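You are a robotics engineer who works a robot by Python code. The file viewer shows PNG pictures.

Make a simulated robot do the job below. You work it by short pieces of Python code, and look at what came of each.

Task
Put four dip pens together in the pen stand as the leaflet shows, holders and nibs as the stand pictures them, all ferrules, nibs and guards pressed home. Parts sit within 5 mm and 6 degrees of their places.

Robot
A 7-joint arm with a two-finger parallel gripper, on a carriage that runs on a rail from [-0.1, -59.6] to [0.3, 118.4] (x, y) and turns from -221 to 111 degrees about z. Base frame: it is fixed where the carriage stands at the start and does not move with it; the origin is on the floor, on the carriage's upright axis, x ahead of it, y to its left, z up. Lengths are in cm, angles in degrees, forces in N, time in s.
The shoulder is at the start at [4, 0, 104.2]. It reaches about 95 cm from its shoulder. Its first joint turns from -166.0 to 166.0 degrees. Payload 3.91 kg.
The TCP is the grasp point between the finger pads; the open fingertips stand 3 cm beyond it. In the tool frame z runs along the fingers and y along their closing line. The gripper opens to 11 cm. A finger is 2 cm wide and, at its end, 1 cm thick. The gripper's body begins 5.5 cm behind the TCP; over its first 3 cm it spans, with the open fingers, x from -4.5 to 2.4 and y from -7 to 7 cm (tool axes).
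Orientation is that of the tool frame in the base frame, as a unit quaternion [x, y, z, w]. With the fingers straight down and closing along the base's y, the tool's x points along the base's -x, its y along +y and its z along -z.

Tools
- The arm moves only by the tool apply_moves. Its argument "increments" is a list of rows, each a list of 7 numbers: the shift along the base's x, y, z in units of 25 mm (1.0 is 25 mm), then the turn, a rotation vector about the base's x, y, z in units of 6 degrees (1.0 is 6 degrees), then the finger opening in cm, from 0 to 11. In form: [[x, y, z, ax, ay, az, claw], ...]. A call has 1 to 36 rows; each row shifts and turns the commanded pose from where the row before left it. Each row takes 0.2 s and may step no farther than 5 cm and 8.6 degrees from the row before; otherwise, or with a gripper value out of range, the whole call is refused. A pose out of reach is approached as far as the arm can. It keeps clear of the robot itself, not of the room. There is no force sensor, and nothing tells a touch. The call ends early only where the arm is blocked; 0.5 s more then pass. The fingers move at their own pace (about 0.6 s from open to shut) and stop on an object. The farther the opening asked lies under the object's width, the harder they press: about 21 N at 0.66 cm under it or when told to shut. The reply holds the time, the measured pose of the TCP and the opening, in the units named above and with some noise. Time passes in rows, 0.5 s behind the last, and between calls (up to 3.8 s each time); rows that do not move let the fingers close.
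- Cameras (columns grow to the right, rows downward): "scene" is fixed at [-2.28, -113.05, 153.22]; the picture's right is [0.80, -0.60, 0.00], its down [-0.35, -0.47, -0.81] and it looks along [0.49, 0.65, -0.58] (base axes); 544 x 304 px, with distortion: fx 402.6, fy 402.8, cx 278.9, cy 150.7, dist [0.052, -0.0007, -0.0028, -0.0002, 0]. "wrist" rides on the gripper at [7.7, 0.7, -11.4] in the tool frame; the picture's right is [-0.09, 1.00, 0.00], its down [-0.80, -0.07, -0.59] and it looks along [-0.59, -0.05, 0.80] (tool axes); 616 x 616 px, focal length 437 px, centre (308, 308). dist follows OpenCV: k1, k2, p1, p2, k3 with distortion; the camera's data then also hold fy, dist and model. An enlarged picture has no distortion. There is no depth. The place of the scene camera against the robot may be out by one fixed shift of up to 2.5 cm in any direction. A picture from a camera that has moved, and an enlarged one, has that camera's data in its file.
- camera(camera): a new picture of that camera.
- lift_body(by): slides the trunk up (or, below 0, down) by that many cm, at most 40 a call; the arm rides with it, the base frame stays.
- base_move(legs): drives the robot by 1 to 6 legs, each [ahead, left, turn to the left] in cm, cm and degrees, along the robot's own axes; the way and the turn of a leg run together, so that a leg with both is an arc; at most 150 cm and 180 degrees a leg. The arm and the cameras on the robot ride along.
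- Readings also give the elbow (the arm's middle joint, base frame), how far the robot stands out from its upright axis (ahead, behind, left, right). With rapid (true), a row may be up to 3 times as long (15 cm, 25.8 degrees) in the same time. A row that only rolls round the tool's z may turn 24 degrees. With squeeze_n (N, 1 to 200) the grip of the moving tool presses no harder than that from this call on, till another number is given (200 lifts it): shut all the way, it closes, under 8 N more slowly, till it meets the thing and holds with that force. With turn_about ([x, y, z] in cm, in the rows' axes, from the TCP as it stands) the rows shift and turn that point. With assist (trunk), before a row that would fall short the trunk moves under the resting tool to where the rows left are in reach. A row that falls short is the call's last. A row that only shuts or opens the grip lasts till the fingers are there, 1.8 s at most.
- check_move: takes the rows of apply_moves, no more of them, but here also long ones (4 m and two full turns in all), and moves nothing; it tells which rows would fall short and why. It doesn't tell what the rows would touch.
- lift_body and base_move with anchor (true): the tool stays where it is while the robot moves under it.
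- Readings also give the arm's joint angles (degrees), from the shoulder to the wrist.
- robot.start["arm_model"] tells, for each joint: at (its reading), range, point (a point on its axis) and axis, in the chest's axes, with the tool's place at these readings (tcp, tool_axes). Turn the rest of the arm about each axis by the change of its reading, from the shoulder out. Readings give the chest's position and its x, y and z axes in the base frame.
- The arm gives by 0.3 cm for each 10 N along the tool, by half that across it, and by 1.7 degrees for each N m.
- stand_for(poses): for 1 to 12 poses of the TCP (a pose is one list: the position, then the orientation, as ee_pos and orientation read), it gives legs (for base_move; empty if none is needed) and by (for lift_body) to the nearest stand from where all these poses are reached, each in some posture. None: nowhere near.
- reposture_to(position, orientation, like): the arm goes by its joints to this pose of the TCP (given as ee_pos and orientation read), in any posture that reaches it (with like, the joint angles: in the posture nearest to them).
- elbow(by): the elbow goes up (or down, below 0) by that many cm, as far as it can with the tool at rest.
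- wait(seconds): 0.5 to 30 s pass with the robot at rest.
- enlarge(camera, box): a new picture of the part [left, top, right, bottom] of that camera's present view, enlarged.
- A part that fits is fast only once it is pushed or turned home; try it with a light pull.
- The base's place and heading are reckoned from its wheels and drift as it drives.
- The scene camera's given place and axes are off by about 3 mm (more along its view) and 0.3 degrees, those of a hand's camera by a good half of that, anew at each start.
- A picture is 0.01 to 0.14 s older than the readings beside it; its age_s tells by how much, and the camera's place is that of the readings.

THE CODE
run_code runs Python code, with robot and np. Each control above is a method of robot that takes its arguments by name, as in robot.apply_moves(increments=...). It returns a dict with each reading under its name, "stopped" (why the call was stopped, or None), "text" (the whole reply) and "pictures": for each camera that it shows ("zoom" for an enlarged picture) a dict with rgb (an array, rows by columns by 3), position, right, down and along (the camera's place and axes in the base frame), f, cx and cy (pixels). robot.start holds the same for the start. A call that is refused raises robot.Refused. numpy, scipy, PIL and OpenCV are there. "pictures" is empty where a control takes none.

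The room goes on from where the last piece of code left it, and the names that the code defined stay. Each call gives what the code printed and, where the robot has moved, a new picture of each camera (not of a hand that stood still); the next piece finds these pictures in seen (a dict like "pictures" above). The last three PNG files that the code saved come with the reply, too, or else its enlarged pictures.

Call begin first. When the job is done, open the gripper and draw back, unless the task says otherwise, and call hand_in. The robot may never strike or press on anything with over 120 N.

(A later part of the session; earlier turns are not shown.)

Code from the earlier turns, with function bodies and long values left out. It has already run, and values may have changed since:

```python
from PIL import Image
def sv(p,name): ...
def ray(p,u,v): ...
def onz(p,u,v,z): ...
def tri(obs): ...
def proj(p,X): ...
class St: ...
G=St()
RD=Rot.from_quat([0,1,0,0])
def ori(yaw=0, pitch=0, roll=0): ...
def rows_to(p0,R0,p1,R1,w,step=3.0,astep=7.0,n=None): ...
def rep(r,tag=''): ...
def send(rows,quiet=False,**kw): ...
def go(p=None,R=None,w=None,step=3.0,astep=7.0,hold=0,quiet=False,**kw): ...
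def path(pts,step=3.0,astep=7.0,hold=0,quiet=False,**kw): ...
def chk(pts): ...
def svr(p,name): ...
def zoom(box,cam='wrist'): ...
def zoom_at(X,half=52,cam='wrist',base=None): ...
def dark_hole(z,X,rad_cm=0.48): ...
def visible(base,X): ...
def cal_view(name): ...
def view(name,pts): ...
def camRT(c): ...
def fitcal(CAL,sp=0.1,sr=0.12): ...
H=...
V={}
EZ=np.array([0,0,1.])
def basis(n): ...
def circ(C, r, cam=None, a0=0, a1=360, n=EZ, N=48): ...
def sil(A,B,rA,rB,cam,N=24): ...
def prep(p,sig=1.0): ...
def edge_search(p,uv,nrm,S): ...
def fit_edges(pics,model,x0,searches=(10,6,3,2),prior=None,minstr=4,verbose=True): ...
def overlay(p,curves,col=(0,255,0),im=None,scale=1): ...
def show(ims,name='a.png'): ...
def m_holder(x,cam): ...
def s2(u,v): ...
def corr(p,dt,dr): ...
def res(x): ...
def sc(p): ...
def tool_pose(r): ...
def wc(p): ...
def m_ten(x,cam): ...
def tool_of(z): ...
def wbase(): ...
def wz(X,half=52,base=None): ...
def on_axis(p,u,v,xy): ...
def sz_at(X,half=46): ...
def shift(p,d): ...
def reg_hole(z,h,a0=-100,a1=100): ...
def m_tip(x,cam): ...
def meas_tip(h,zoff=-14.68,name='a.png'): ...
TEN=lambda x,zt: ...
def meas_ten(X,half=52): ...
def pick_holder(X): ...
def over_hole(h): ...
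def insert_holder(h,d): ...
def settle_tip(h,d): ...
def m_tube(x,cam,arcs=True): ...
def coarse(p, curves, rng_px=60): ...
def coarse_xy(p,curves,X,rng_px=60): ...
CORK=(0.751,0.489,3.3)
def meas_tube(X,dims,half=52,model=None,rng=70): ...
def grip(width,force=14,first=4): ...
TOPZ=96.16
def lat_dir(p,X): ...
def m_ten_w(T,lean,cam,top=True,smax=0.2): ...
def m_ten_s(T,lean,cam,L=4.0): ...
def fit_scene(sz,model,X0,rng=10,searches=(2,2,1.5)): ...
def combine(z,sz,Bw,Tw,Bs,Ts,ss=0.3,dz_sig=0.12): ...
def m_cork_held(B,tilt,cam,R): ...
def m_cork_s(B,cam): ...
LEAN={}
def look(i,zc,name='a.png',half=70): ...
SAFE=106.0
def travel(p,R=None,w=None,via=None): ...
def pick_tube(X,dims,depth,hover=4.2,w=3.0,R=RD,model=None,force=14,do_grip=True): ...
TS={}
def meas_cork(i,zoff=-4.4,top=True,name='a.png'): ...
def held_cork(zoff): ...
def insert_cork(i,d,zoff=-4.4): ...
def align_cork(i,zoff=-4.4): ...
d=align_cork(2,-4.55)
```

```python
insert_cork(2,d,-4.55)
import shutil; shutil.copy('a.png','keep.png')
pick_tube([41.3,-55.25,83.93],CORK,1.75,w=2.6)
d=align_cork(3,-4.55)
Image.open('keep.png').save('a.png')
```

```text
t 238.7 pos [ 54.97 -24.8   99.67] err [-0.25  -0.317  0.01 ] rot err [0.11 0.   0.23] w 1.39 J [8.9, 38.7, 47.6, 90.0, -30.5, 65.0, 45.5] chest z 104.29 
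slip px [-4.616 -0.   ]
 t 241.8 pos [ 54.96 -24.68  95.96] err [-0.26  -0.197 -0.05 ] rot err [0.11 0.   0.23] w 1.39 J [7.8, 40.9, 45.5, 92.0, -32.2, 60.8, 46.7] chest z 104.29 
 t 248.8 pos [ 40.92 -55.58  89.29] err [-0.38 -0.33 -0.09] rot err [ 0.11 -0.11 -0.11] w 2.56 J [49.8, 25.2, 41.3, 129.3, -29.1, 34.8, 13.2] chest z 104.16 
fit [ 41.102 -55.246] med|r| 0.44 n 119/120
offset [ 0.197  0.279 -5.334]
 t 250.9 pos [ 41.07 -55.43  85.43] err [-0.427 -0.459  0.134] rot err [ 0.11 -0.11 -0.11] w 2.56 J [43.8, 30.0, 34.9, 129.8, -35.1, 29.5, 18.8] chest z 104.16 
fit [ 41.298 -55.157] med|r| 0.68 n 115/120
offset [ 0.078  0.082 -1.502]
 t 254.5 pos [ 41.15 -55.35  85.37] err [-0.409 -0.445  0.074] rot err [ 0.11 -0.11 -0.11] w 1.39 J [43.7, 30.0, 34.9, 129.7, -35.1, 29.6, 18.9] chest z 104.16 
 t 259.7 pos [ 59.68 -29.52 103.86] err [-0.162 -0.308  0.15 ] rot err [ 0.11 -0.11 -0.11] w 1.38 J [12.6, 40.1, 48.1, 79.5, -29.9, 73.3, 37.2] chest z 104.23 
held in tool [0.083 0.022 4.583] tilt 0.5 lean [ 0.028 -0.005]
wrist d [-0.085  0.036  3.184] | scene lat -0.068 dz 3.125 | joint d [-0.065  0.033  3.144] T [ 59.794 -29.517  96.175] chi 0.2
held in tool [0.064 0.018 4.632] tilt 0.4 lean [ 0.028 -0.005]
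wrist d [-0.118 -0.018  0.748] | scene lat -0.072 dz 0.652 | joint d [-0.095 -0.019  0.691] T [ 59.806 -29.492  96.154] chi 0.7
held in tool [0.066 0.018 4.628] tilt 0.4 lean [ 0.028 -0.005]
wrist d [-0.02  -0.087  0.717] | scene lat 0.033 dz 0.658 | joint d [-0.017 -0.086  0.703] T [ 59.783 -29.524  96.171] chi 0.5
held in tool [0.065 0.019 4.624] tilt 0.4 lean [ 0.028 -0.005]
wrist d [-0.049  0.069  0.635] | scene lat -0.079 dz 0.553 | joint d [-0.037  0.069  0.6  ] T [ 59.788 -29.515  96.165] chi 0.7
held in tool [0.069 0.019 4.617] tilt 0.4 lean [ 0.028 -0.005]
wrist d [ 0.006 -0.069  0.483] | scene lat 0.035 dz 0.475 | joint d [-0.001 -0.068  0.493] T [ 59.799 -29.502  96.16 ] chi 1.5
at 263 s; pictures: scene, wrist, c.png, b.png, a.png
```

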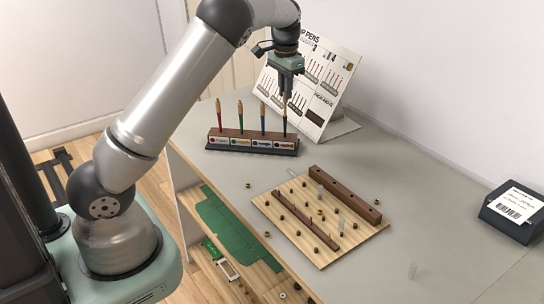

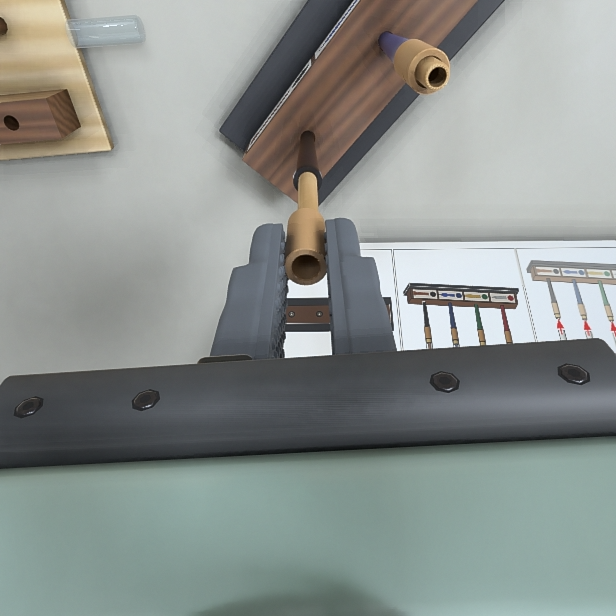

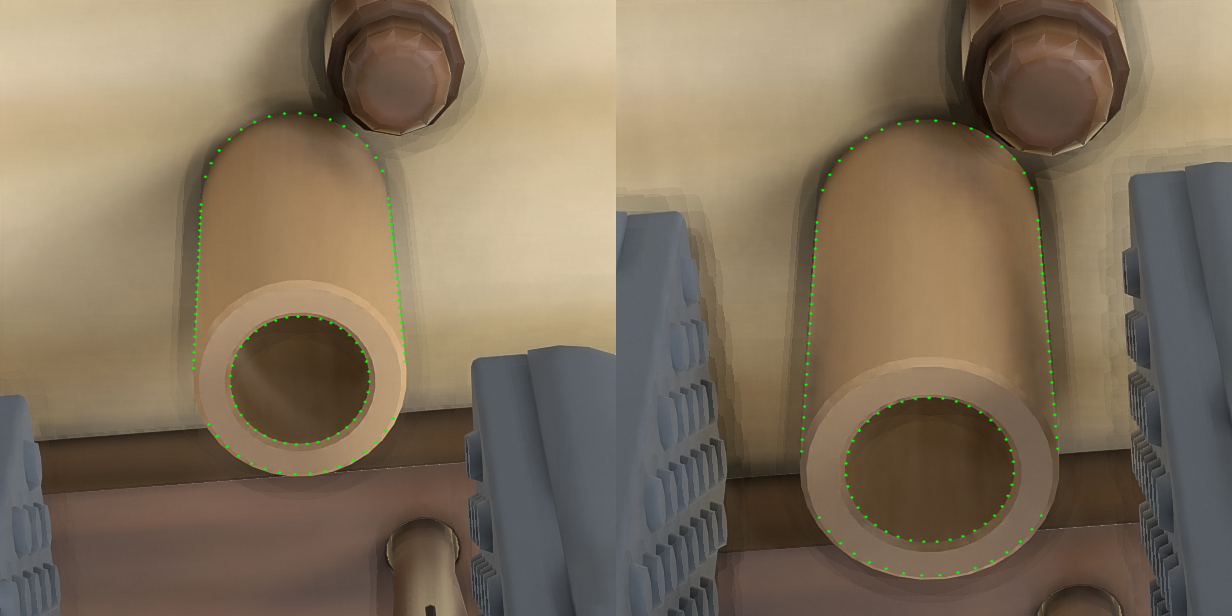

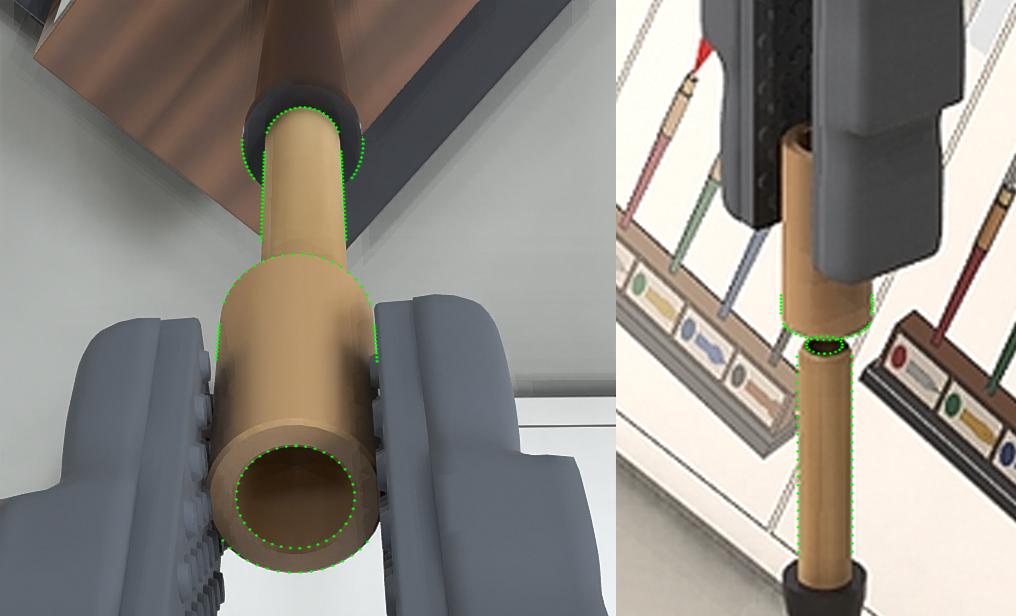

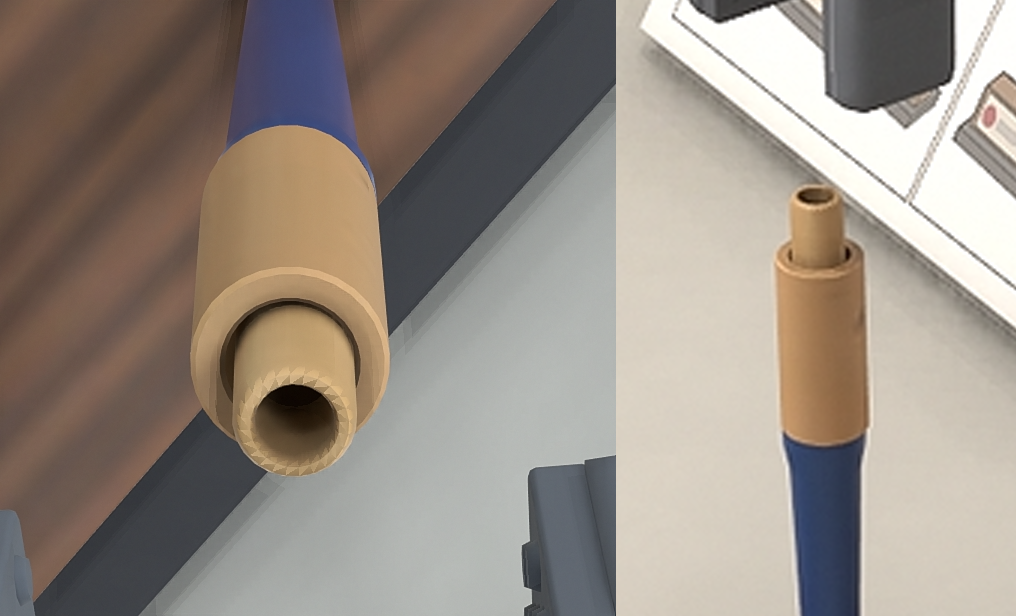

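```python
go(G.p+[0,0.015,0],hold=2,quiet=True); d=meas_cork(3,-4.62,top=False,name='b.png')
insert_cork(3,d*[0.3,0.3,1],-4.62)
```

```text
held in tool [0.064 0.018 4.632] tilt 0.4 lean [ 0.028 -0.005]
wrist d [ 0.019 -0.032  0.468] | scene lat 0.023 dz 0.479 | joint d [ 0.008 -0.031  0.491] T [ 59.797 -29.509  96.166] chi 1.2
 t 266.5 pos [ 59.89 -29.51  99.83] err [-0.135 -0.315  0.005] rot err [ 0.11 -0.11 -0.11] w 1.4 J [12.0, 42.2, 46.1, 82.6, -31.3, 68.3, 38.1] chest z 104.23 
slip px [ 0. -0.]
 t 269.6 pos [ 59.75 -29.6   96.33] err [-0.275 -0.405  0.155] rot err [ 0.11 -0.11 -0.11] w 1.4 J [11.2, 44.1, 44.3, 84.9, -32.6, 64.1, 39.3] chest z 104.23
at 273 s; pictures: scene, wrist, b.png, a.png
```

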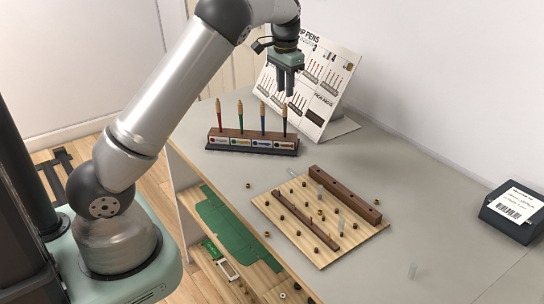

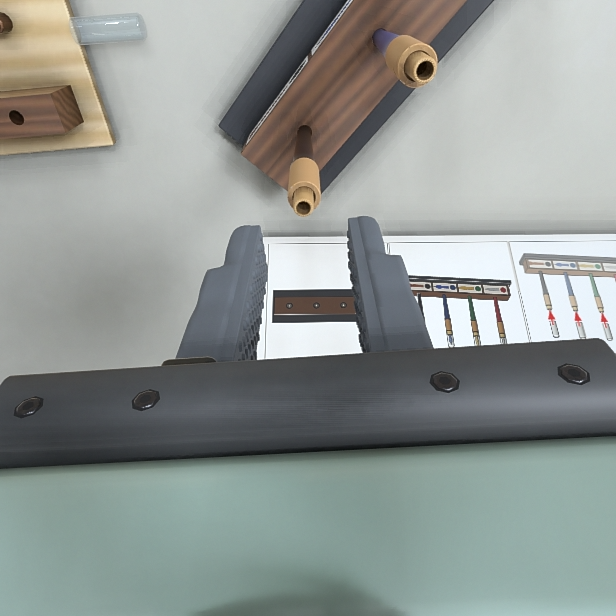

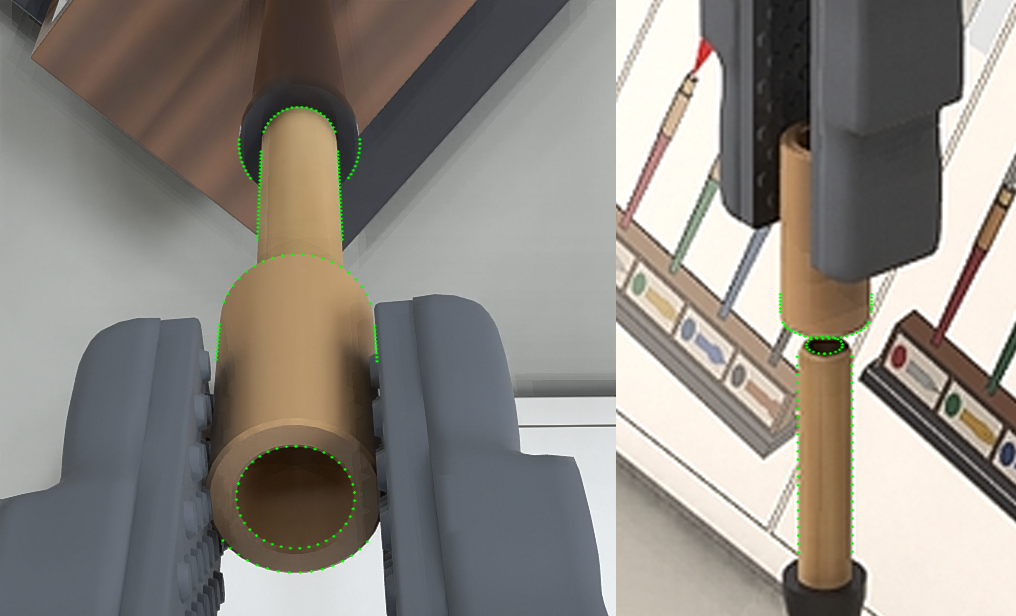

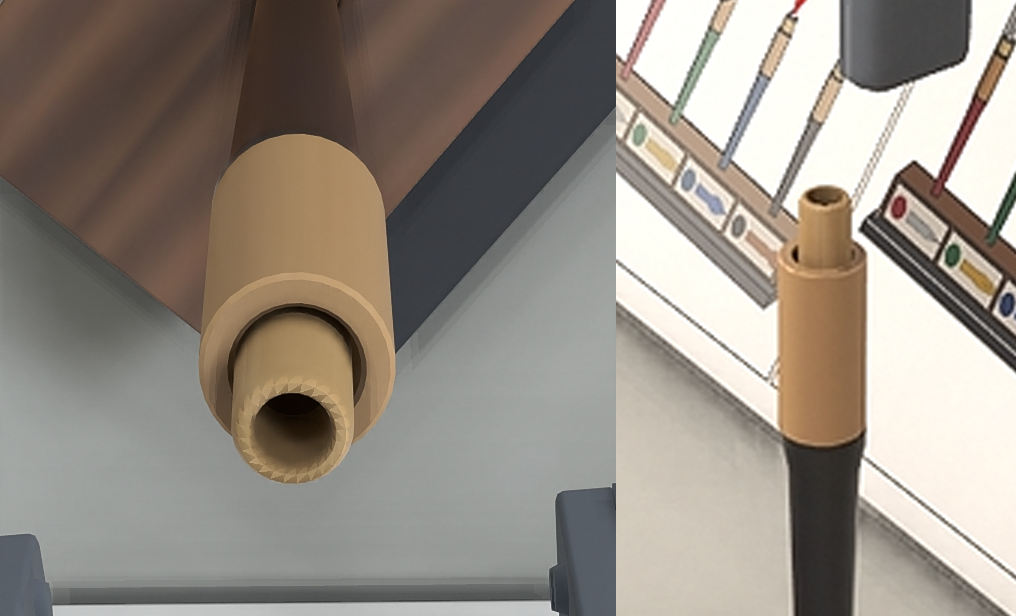

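```python
X=np.array([40.25,-38.2,80.85])
travel([X[0]+0.25,X[1]+0.3,86.5],RD,2.4)
z=wz(X-[0,0,0.5]); sz=sz_at(X)
def m_fer(x,cam):
    T=np.array(x[:3]); ro,ri,L=x[3:6]; B=T-[0,0,L]
    return sil(B+0.12*EZ,T-0.12*EZ,ro,ro,cam,N=10)+[circ(T-0.02*EZ,ri,cam,0,360,N=40),circ(T-0.02*EZ,ro-0.01,cam,115,245,N=20),circ(B+0.03*EZ,ro,cam,-70,70,N=20)]
x=np.r_[X,0.57,0.47,1.0]
X1=coarse_xy(z,m_fer(x,z),X)
x=fit_edges([z],lambda x,c:m_fer([x[0],x[1],X[2],*x[2:]],c),[X1[0],X1[1],0.57,0.47,1.0],searches=(8,5,3,2))
Xs=fit_scene(sz,lambda X,c:m_fer(np.r_[X,x[2:]],c),X); print(Xs)
u,v=proj(sz,X).astype(int)
show([overlay(z,m_fer([x[0],x[1],X[2],*x[2:]],z)),overlay(sz,m_fer(np.r_[Xs,x[2:]],sz),scale=4)[4*v-308:4*v+308,4*u-200:4*u+200]])
tp,tR=tool_of(z); print(tp,np.r_[x[:2],X[2]]-tp)
```

```text
t 276.2 pos [ 40.07 -38.23  86.48] err [-0.43 -0.33 -0.02] rot err [ 0.11  0.   -0.11] w 2.41 J [22.1, 28.5, 40.2, 131.6, -36.4, 31.0, 46.7] chest z 104.3 
fit [ 40.314 -38.224   0.601   0.478   1.025] med|r| 0.34 n 100/100
[ 40.224 -38.107  80.803]
[ 40.229 -38.063  86.497] [ 0.085 -0.161 -5.647]
at 276 s; pictures: scene, wrist, a.png
```

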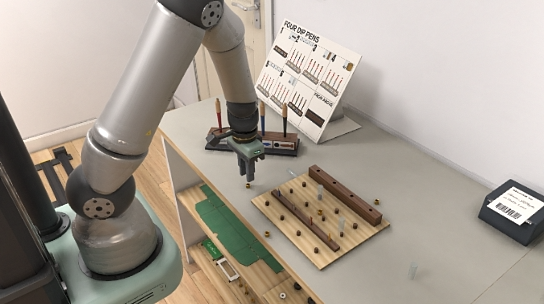

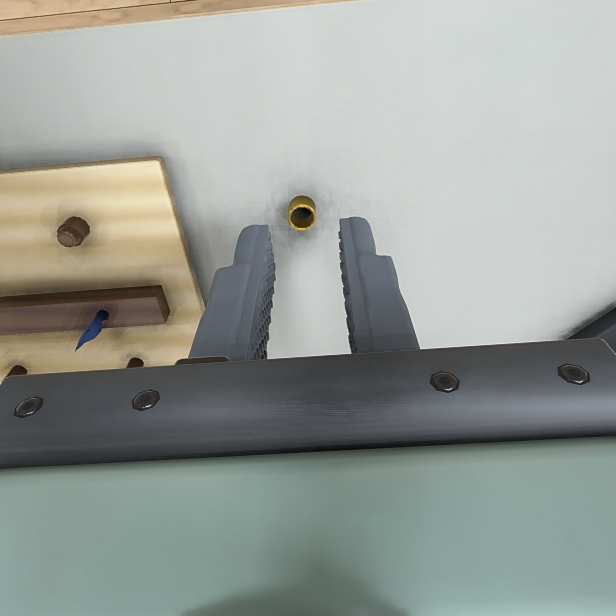

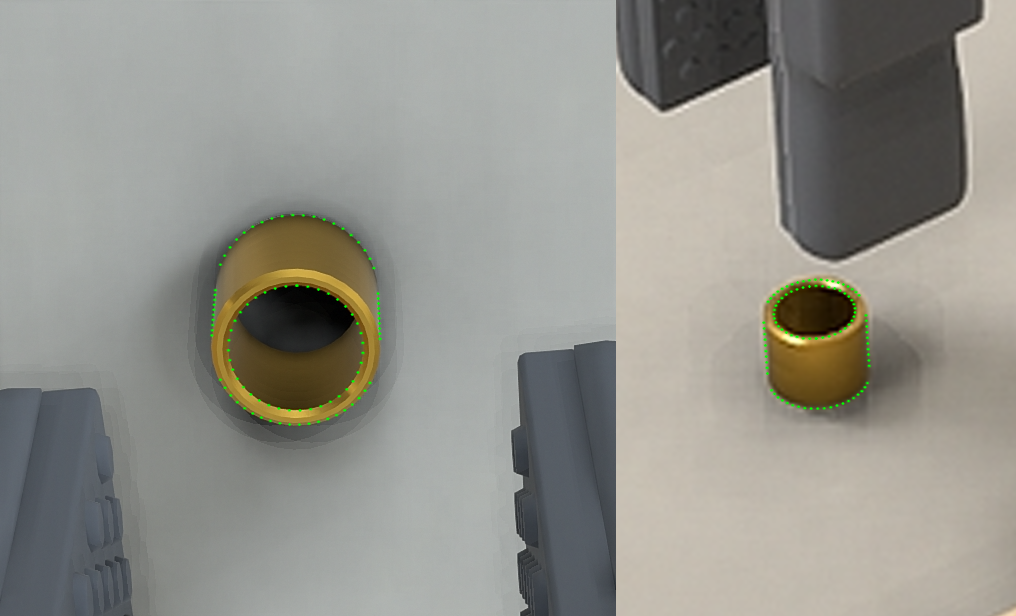

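```python
FER=(0.6,0.478,1.03)
d=np.r_[x[:2],X[2]]-tp
go(G.p+[d[0],d[1]*0.8,-0.8],hold=1,quiet=True)
go([G.p[0],G.p[1],83.35],step=0.8,hold=3)
def meas_fer3(X):
    z=wz(np.array(X)-[0,0,0.5]); X1=coarse_xy(z,m_fer(np.r_[X,FER],z),np.array(X),60)
    x=fit_edges([z],lambda x,c:m_fer(np.r_[x,FER],c),X1,searches=(6,4,2,2),prior=lambda x:[(x[2]-X[2])/0.1])
    tp,tR=tool_of(z); return x,tp,overlay(z,m_fer(np.r_[x,FER],z))
Xm,tp,im=meas_fer3(X); print(Xm-tp)
sz=sz_at(X); u,v=proj(sz,X).astype(int)
show([im,overlay(sz,[],scale=4)[4*v-308:4*v+308,4*u-250:4*u+250]])
```

```text
t 278.0 pos [ 40.46 -38.31  83.59] err [-0.125 -0.281  0.24 ] rot err [ 0.11  0.   -0.11] w 2.41 J [18.2, 32.8, 35.3, 131.3, -42.4, 27.4, 51.6] chest z 104.29 
fit [ 40.273 -38.211  80.932] med|r| 0.44 n 100/100
[-0.22  -0.005 -2.48 ]
at 278 s; pictures: scene, wrist, a.png
```

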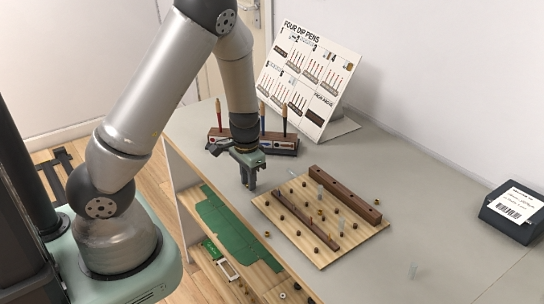

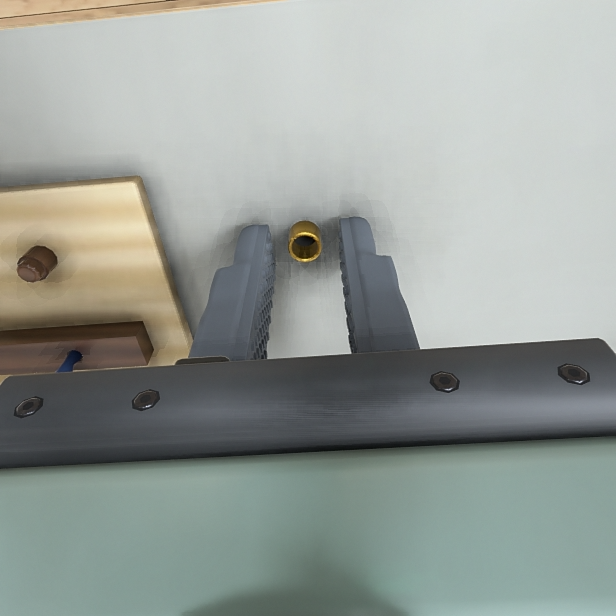

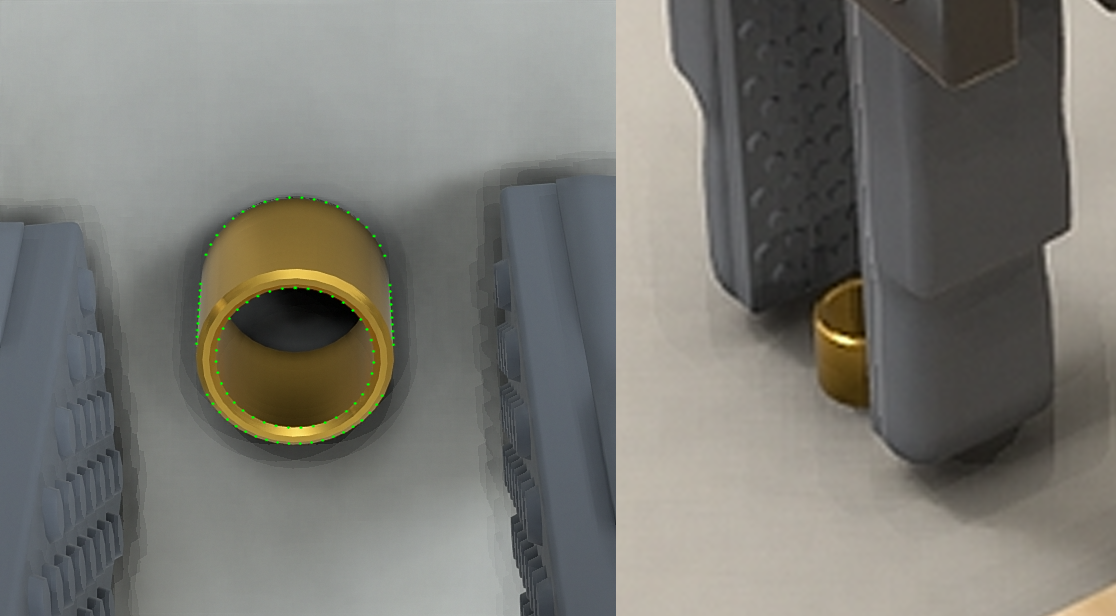

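```python
go(G.p+[-0.12,0,-0.28],hold=2)
Xm,tp,im=meas_fer3(X); print(Xm-tp)
grip(1.2,force=16)
go(G.p+[0,0,2],step=0.7,hold=2,quiet=True)
z=wz(G.p+[0,0,-2.7]); show([im,overlay(z,[])],'c.png')
travel([H[0][0]+0.2,H[0][1]+0.3,TOPZ+3.3+2.8],RD)
_=look(0,TOPZ+1,half=52)
```

```text
t 278.7 pos [ 40.43 -38.43  83.32] err [-0.035 -0.401  0.25 ] rot err [ 0.11  0.   -0.11] w 2.41 J [17.9, 32.9, 34.9, 131.6, -42.8, 26.9, 52.0] chest z 104.29 
fit [ 40.29  -38.197  81.039] med|r| 0.44 n 100/100
[-0.086  0.027 -2.286]
 t 281.6 pos [ 40.42 -38.43  83.33] err [-0.045 -0.401  0.26 ] rot err [ 0.11  0.   -0.11] w 1.09 J [17.9, 32.9, 34.9, 131.6, -42.8, 26.9, 52.0] chest z 104.29 
 t 286.4 pos [ 45.24 -15.11 102.21] err [-0.278 -0.372 -0.05 ] rot err [ 0.11  0.   -0.11] w 1.09 J [1.2, 33.8, 54.0, 95.8, -29.5, 65.6, 60.6] chest z 104.3
at 286 s; pictures: scene, wrist, c.png, a.png
```

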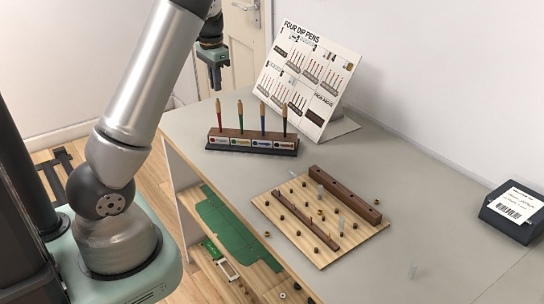

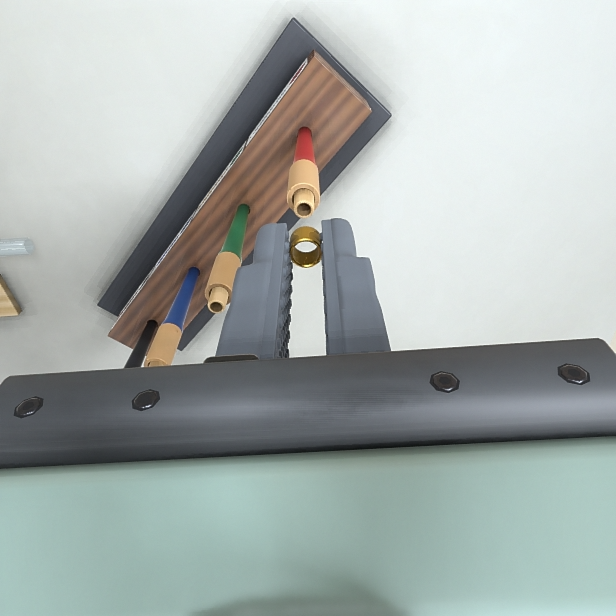

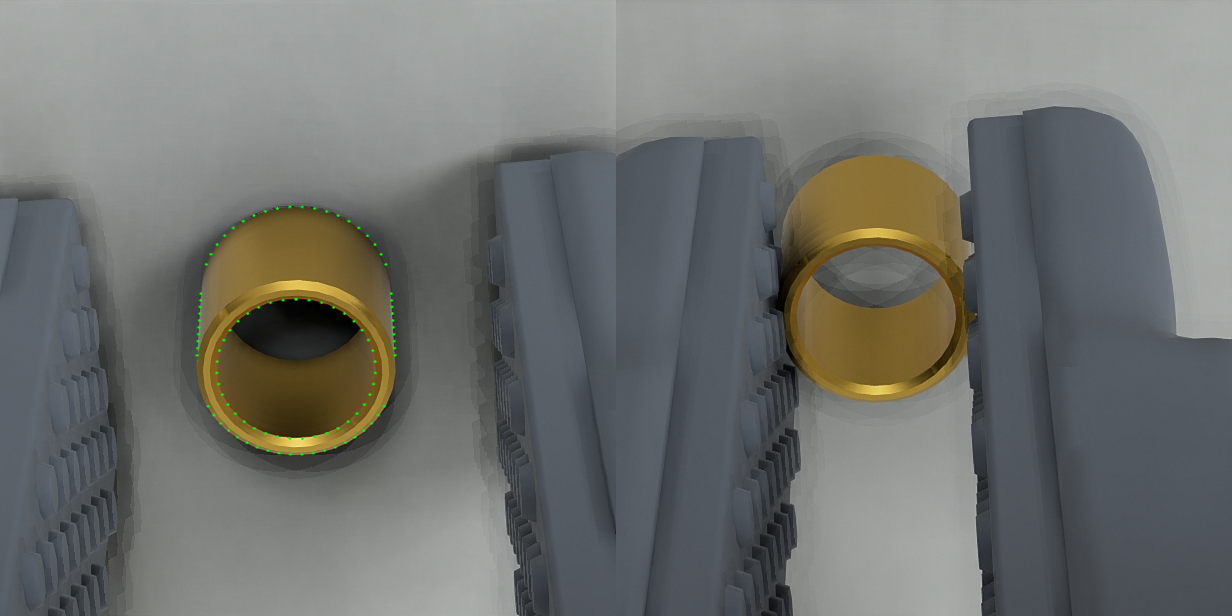

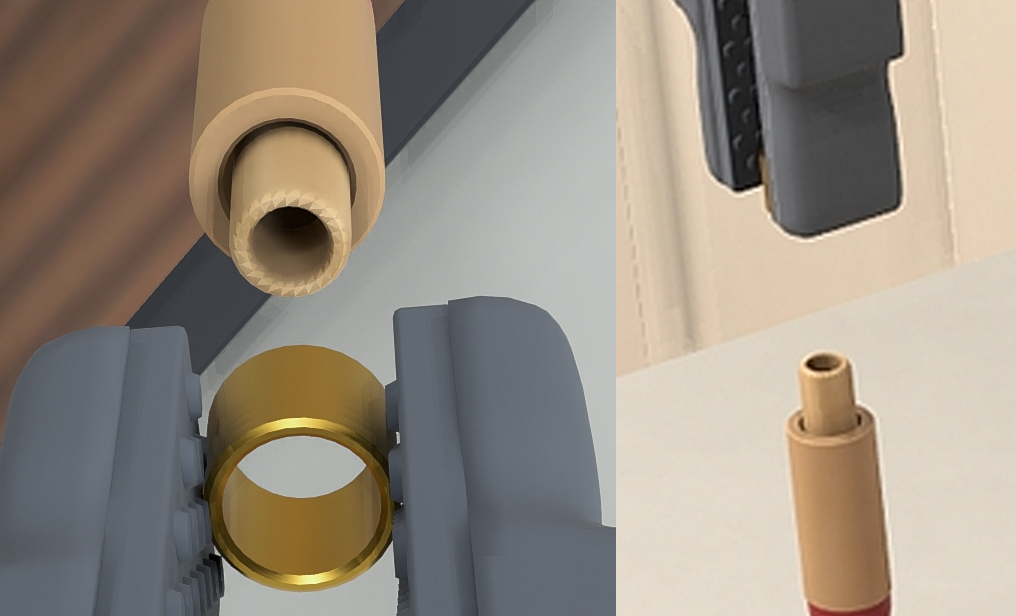

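```python
RY=ori(55,0)
go(R=RY,hold=3)
z,sz=look(0,TOPZ+1,half=52)
```

```text
t 288.7 pos [ 45.26 -15.03 102.43] err [-0.258 -0.292  0.17 ] rot err [ 0.36  0.06 -0.23] w 1.09 J [7.6, 40.4, 66.4, 95.8, -38.9, 70.2, 13.0] chest z 104.23
at 289 s; pictures: scene, wrist, a.png
```

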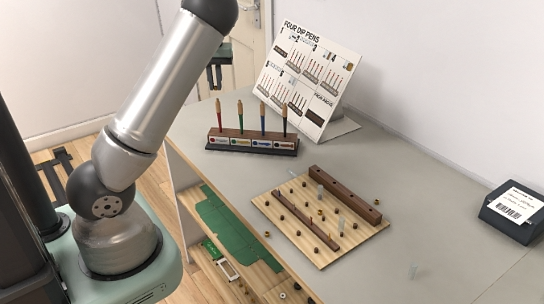

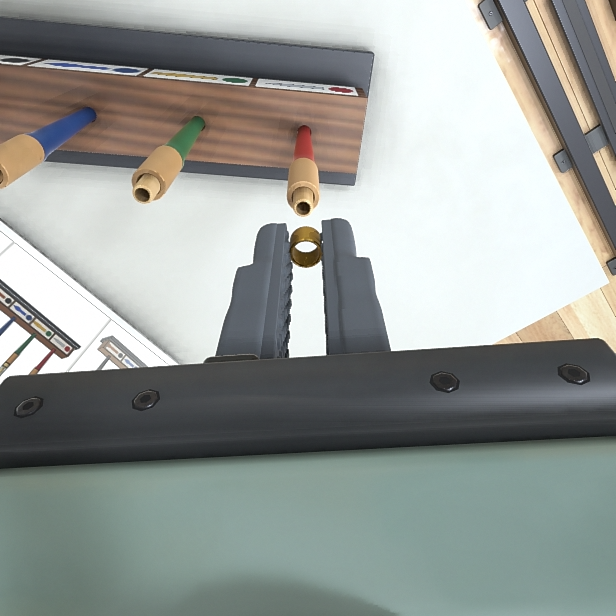

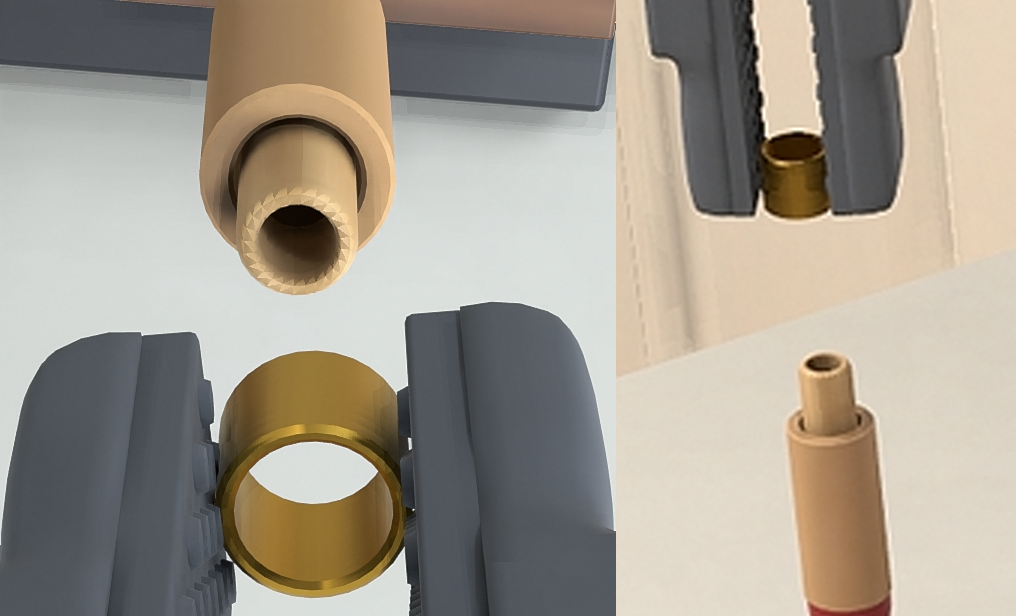

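```python
def m_fer_held(B,tilt,cam,R,roll=0):
    n=R.apply([np.sin(tilt),np.sin(roll),-np.cos(tilt)]); n/=np.linalg.norm(n); ro,ri,L=FER; T=B+L*n
    return [circ(T-0.025*n,ri,cam,-50,50,n=n,N=20),circ(T-0.025*n,ro-0.01,cam,125,235,n=n,N=24),circ(B+0.03*n,ro,cam,-65,65,n=n,N=24),circ(B+0.025*n,ri,cam,135,225,n=n,N=16)]
def m_fer_s(B,cam):
    ro,ri,L=FER; T=B+L*EZ
    return [circ(B+0.02*EZ,ro-0.01,cam,-65,65,N=20),circ(T-0.02*EZ,ro-0.01,cam,120,240,N=20)]
def m_pen_w(T,co,cam,top=True):
    C=T+np.array([co[0],co[1],-1.1+co[2]])
    cs=[circ(C-0.04*EZ,0.751,cam,-60,60,N=20),circ(C,0.53,cam,-50,50,N=16)]+sil(C-2.9*EZ,C-0.6*EZ,0.751,0.751,cam,N=12)+[circ(C-3.26*EZ,0.751,cam,-60,60,N=16)]
    if top: cs+=sil(T-0.9*EZ,T-0.15*EZ,0.452,0.452,cam,N=12)+[circ(T-0.04*EZ,0.288,cam,-70,70,N=20),circ(T-0.05*EZ,0.425,cam,140,220,N=12)]
    return cs
CO={}
def m_ten_s2(T,cam): return sil(T-0.9*EZ,T-0.2*EZ,0.452,0.452,cam,N=10)+[circ(T-0.03*EZ,0.3,cam,0,360,N=20),circ(T-0.05*EZ,0.425,cam,130,230,N=10)]
def meas_pen(i,z,sz,top):
    T0=np.array([H[i][0],H[i][1],TOPZ])
    if top:
        T1=coarse_xy(z,m_pen_w(T0,[0,0,0],z),T0,60)
        xt=fit_edges([z],lambda x,c:m_pen_w(np.r_[x[:2],TOPZ],x[2:],c),[T1[0],T1[1],0,0,0],searches=(10,6,4,2),prior=lambda x:x[2:]/[0.05,0.05,0.05],verbose=False); CO[i]=xt[2:]
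        TS[i]=fit_scene(sz,m_ten_s2,T0,rng=6)
    else:
        T1=coarse_xy(z,m_pen_w(T0,CO[i],z,False),T0,60)
        xt=fit_edges([z],lambda x,c:m_pen_w(np.r_[x,TOPZ],CO[i],c,False),T1[:2],searches=(6,4,2),verbose=False)
    Tw=np.r_[xt[:2],TOPZ]
    return Tw,m_pen_w(Tw,CO[i],z,top),TS[i]
def pair(z,cw,sz,cs,X,name,scale=4):
    u,v=proj(sz,X).astype(int); im=overlay(sz,cs,scale=scale)
    show([overlay(z,cw),im[max(0,scale*v-360):max(0,scale*v-360)+616,scale*u-200:scale*u+200]],name)
def meas_fer(i,zoff,top=True,name='a.png'):
    T0=np.array([H[i][0],H[i][1],TOPZ])
    z=wz(T0+[0,0,0.3 if top else -1.2],half=60); sz=sz_at(T0+[0,0,0.5]); tp,tR=tool_of(z)
    B0=tp+tR.apply([0,0,-zoff]); B0=coarse_xy(z,m_fer_held(B0,0,z,tR),B0,50)
    xb=fit_edges([z],lambda x,c:m_fer_held(x[:3],x[3],c,tR),np.r_[B0,0],searches=(6,4,3,2),prior=lambda x:[(x[2]-B0[2])/0.02,x[3]/0.02],verbose=False)
    Tw,cw,Ts=meas_pen(i,z,sz,top); Bw=xb[:3]
    Bs=fit_scene(sz,m_fer_s,Ts+Bw-Tw,rng=4)
    print('held in tool',tR.inv().apply(Bw-tp),'tilt %.1f'%np.degrees(xb[3]),'cork',CO[i])
    d=combine(z,sz,Bw,Tw,Bs,Ts)
    pair(z,cw+m_fer_held(Bw,xb[3],z,tR),sz,m_ten_s2(Ts,sz)+m_fer_s(Bs,sz),T0,name)
    return d
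ZO=-3.33
d=meas_fer(0,ZO)
assert np.linalg.norm(d[:2])<0.6
go(G.p-[d[0],d[1],d[2]-0.6],step=1,hold=3,quiet=True)
d=meas_fer(0,ZO,top=False,name='b.png')
```

```text
held in tool [0.072 0.012 3.312] tilt 0.4 cork [ 0.019  0.02  -0.109]
wrist d [-0.079  0.09   2.896] | scene lat -0.123 dz 2.928 | joint d [-0.104  0.063  2.973] T [ 45.341 -15.001  96.171] chi 0.5
held in tool [0.085 0.014 3.291] tilt 0.4 cork [ 0.019  0.02  -0.109]
wrist d [0.017 0.006 0.64 ] | scene lat 0.007 dz 0.618 | joint d [0.027 0.021 0.601] T [ 45.326 -15.025  96.18 ] chi 0.8
at 290 s; pictures: scene, wrist, a.png, b.png
```

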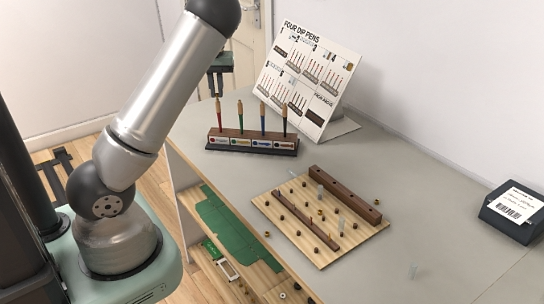

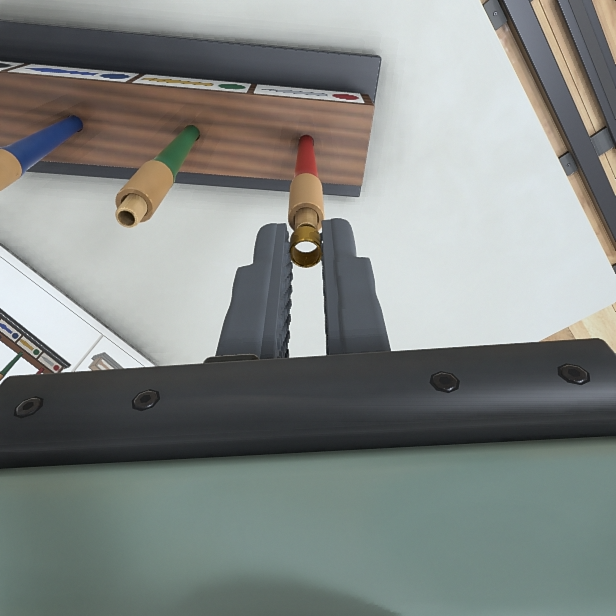

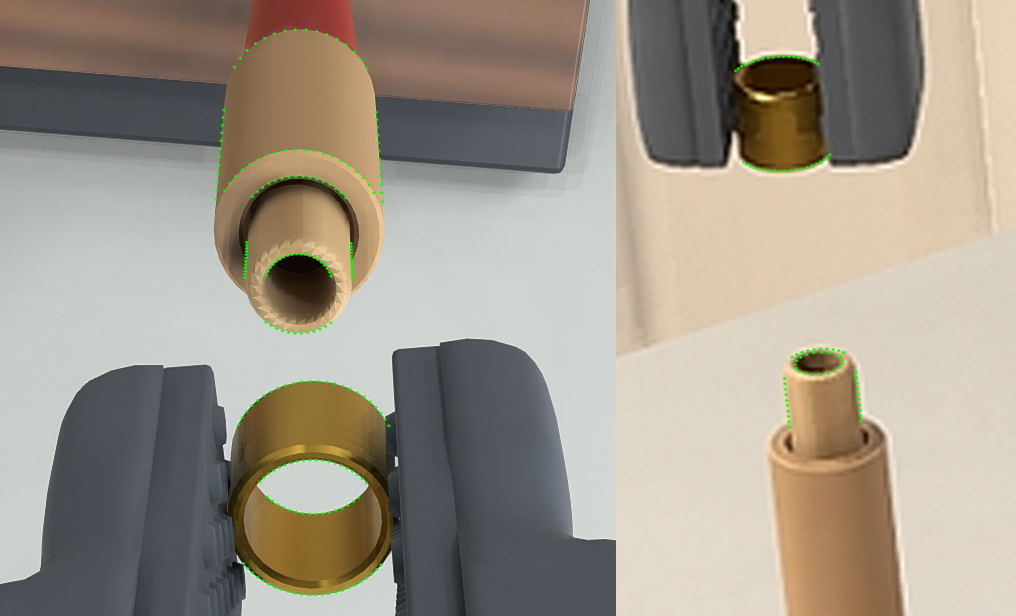

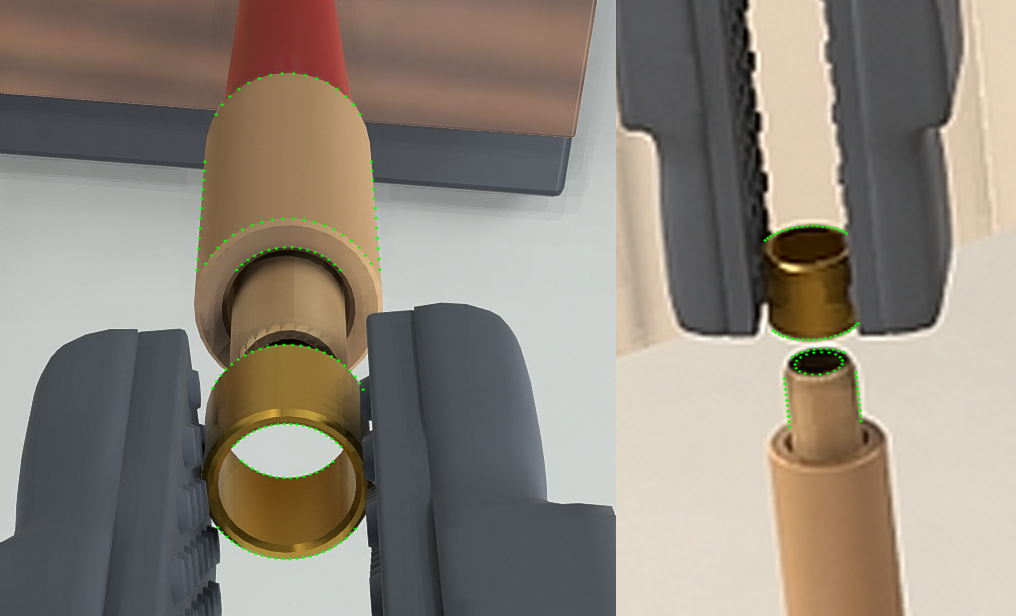

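```python
go(hold=1,squeeze_n=21,quiet=True)
go(G.p+[0,0,-1.2],step=0.15,hold=2)
def look(i,zc,name='a.png',half=52,scale=4):
    T0=np.array([H[i][0],H[i][1],zc])
    z=wz(T0,half=half); sz=sz_at(T0); u,v=proj(sz,T0).astype(int)
    im=overlay(sz,[],scale=scale); v0=max(0,scale*v-308)
    out=np.hstack([overlay(z,[]),np.pad(im[v0:v0+616,scale*u-200:scale*u+200],((0,616-im[v0:v0+616].shape[0]),(0,0),(0,0)))])
    if name: show(out,name)
    return z,sz
z,sz=look(0,TOPZ-0.7)
```

```text
t 292.6 pos [ 45.32 -15.18  98.77] err [-0.301 -0.379  0.083] rot err [ 0.36  0.06 -0.33] w 1.09 J [6.4, 42.2, 63.6, 98.3, -41.0, 66.1, 14.3] chest z 104.23
at 293 s; pictures: scene, wrist, a.png
```

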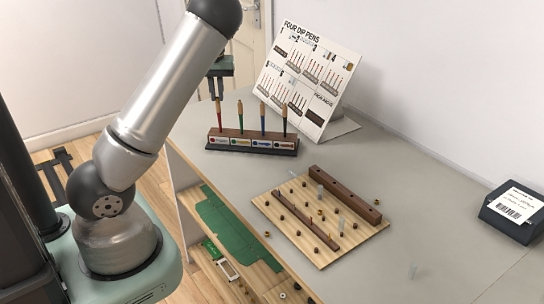

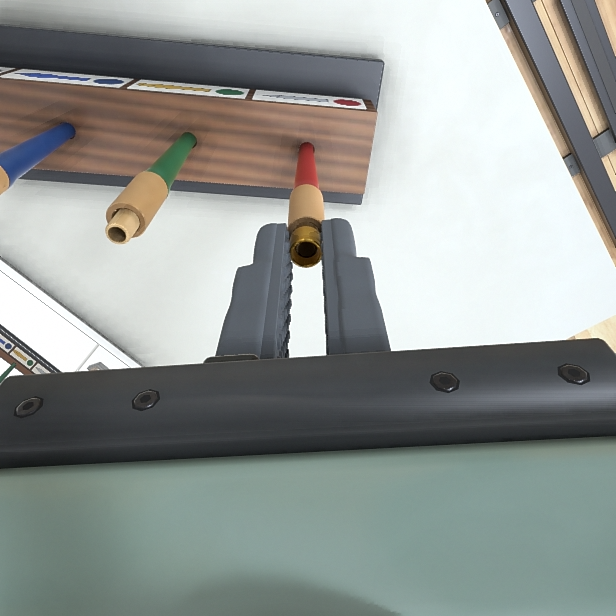

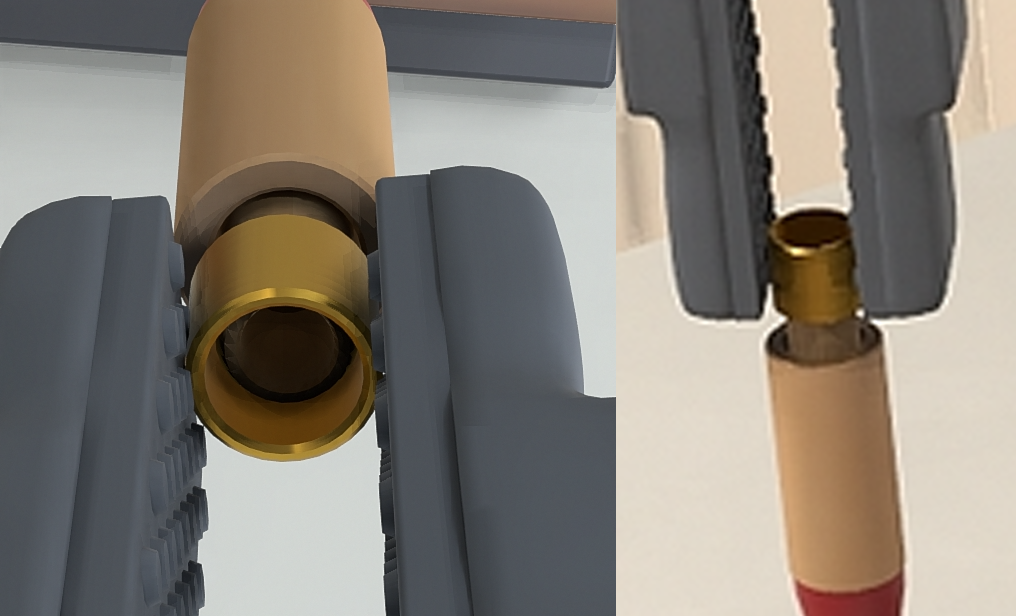

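```python
def snap(i,zc,half=40):
    T0=np.array([H[i][0],H[i][1],zc]); z=wz(T0,half=52); sz=sz_at(T0); u,v=proj(sz,T0).astype(int)
    im=overlay(sz,[],scale=4)
    return np.vstack([overlay(z,[])[100:516,158:458],im[4*v-200:4*v+200,4*u-150:4*u+150]])
ims=[]
for dz in (0.3,0.25,0.2,0.2):
    go(G.p+[0,0,-dz],step=0.1,hold=2); ims.append(snap(0,TOPZ-0.7))
show(ims)
```

```text
t 293.7 pos [ 45.38 -15.07  98.44] err [-0.241 -0.269  0.053] rot err [ 0.36  0.06 -0.33] w 1.09 J [6.1, 42.6, 63.3, 98.3, -41.2, 65.8, 14.5] chest z 104.23 
 t 294.8 pos [ 45.42 -15.14  98.36] err [-0.201 -0.339  0.223] rot err [ 0.36  0.06 -0.33] w 1.09 J [6.1, 42.6, 63.1, 98.6, -41.3, 65.4, 14.6] chest z 104.23 
 t 295.7 pos [ 45.41 -15.14  98.36] err [-0.211 -0.339  0.423] rot err [ 0.36  0.06 -0.33] w 1.09 J [6.1, 42.6, 63.1, 98.6, -41.3, 65.4, 14.6] chest z 104.23 
 t 296.6 pos [ 45.52 -15.14  98.22] err [-0.101 -0.339  0.483] rot err [ 0.51  0.01 -0.33] w 1.09 J [6.1, 42.6, 63.0, 98.6, -41.4, 65.3, 14.6] chest z 104.23
at 297 s; pictures: scene, wrist, a.png
```

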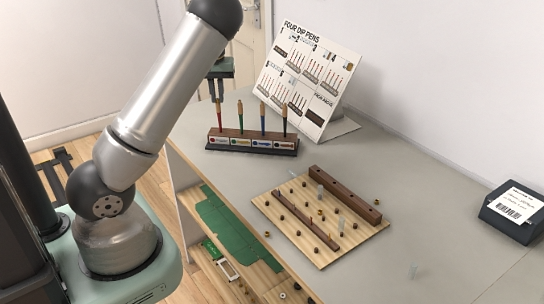

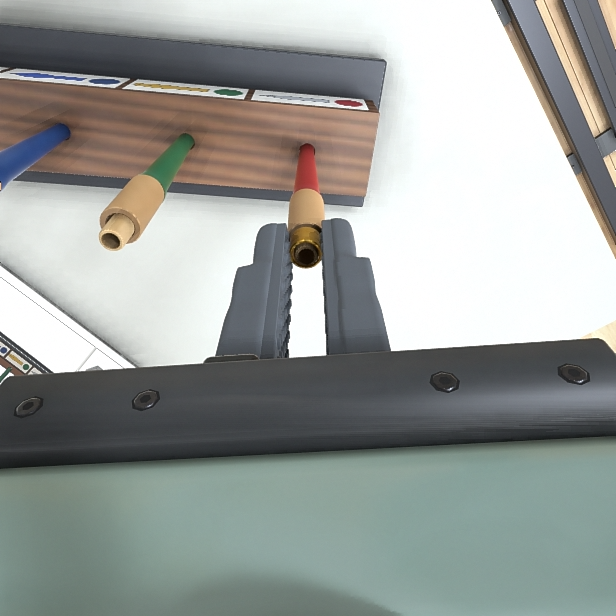

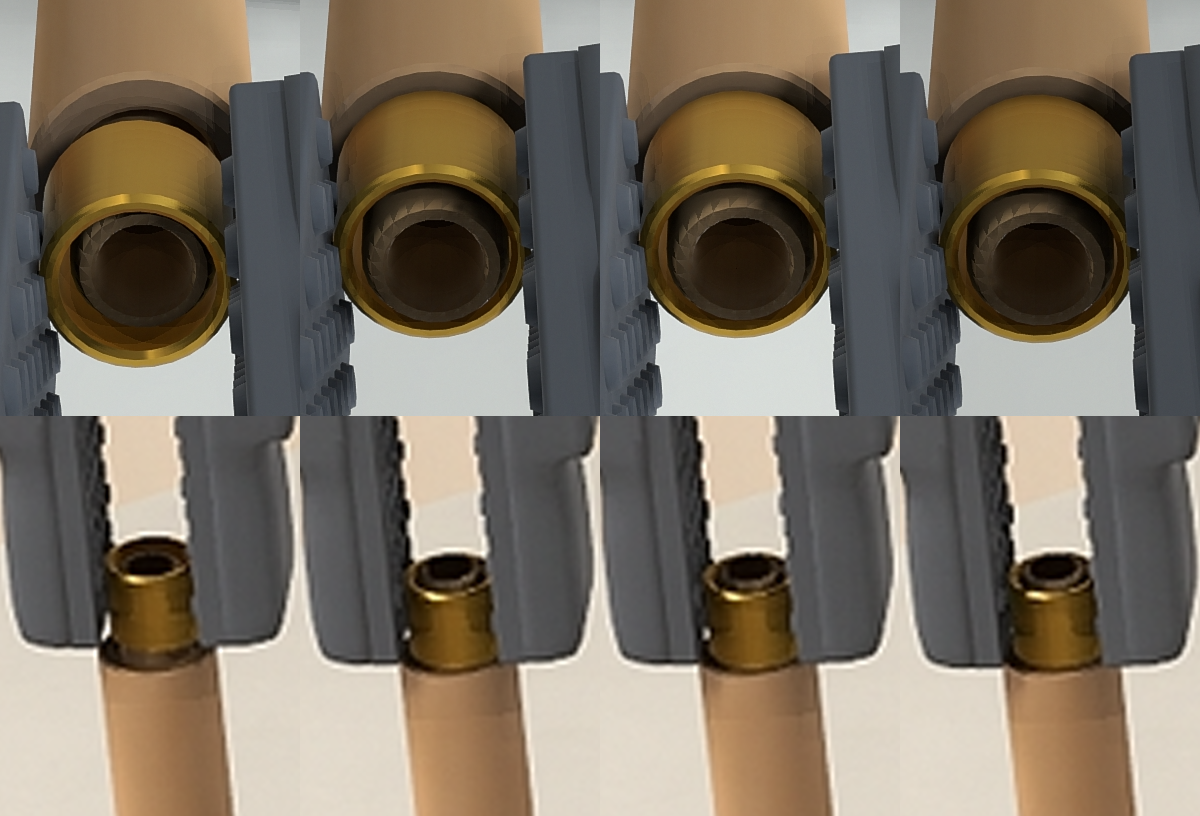

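```python
ims=[]
go(G.p+[0,0,1.0],step=0.15,hold=2); ims.append(snap(0,TOPZ-0.7))
sz1=sz_at([H[0][0],H[0][1],92])
go(G.p+[0,0,-0.7],step=0.15,hold=2); ims.append(snap(0,TOPZ-0.7))
sz2=sz_at([H[0][0],H[0][1],92])
show(ims); show([overlay(s,[],scale=2)[:,400:700] for s in (sz1,sz2)],'b.png')
```

```text
t 298.5 pos [ 45.28 -15.09  98.79] err [-0.341 -0.289  0.053] rot err [ 0.36  0.06 -0.33] w 1.09 J [6.3, 42.0, 63.4, 98.4, -40.7, 65.8, 14.2] chest z 104.23 
 t 300.0 pos [ 45.37 -15.13  98.16] err [-0.251 -0.329  0.123] rot err [ 0.36  0.06 -0.33] w 1.09 J [5.8, 42.5, 62.8, 98.4, -41.1, 65.4, 14.5] chest z 104.23
at 300 s; pictures: scene, wrist, a.png, b.png
```

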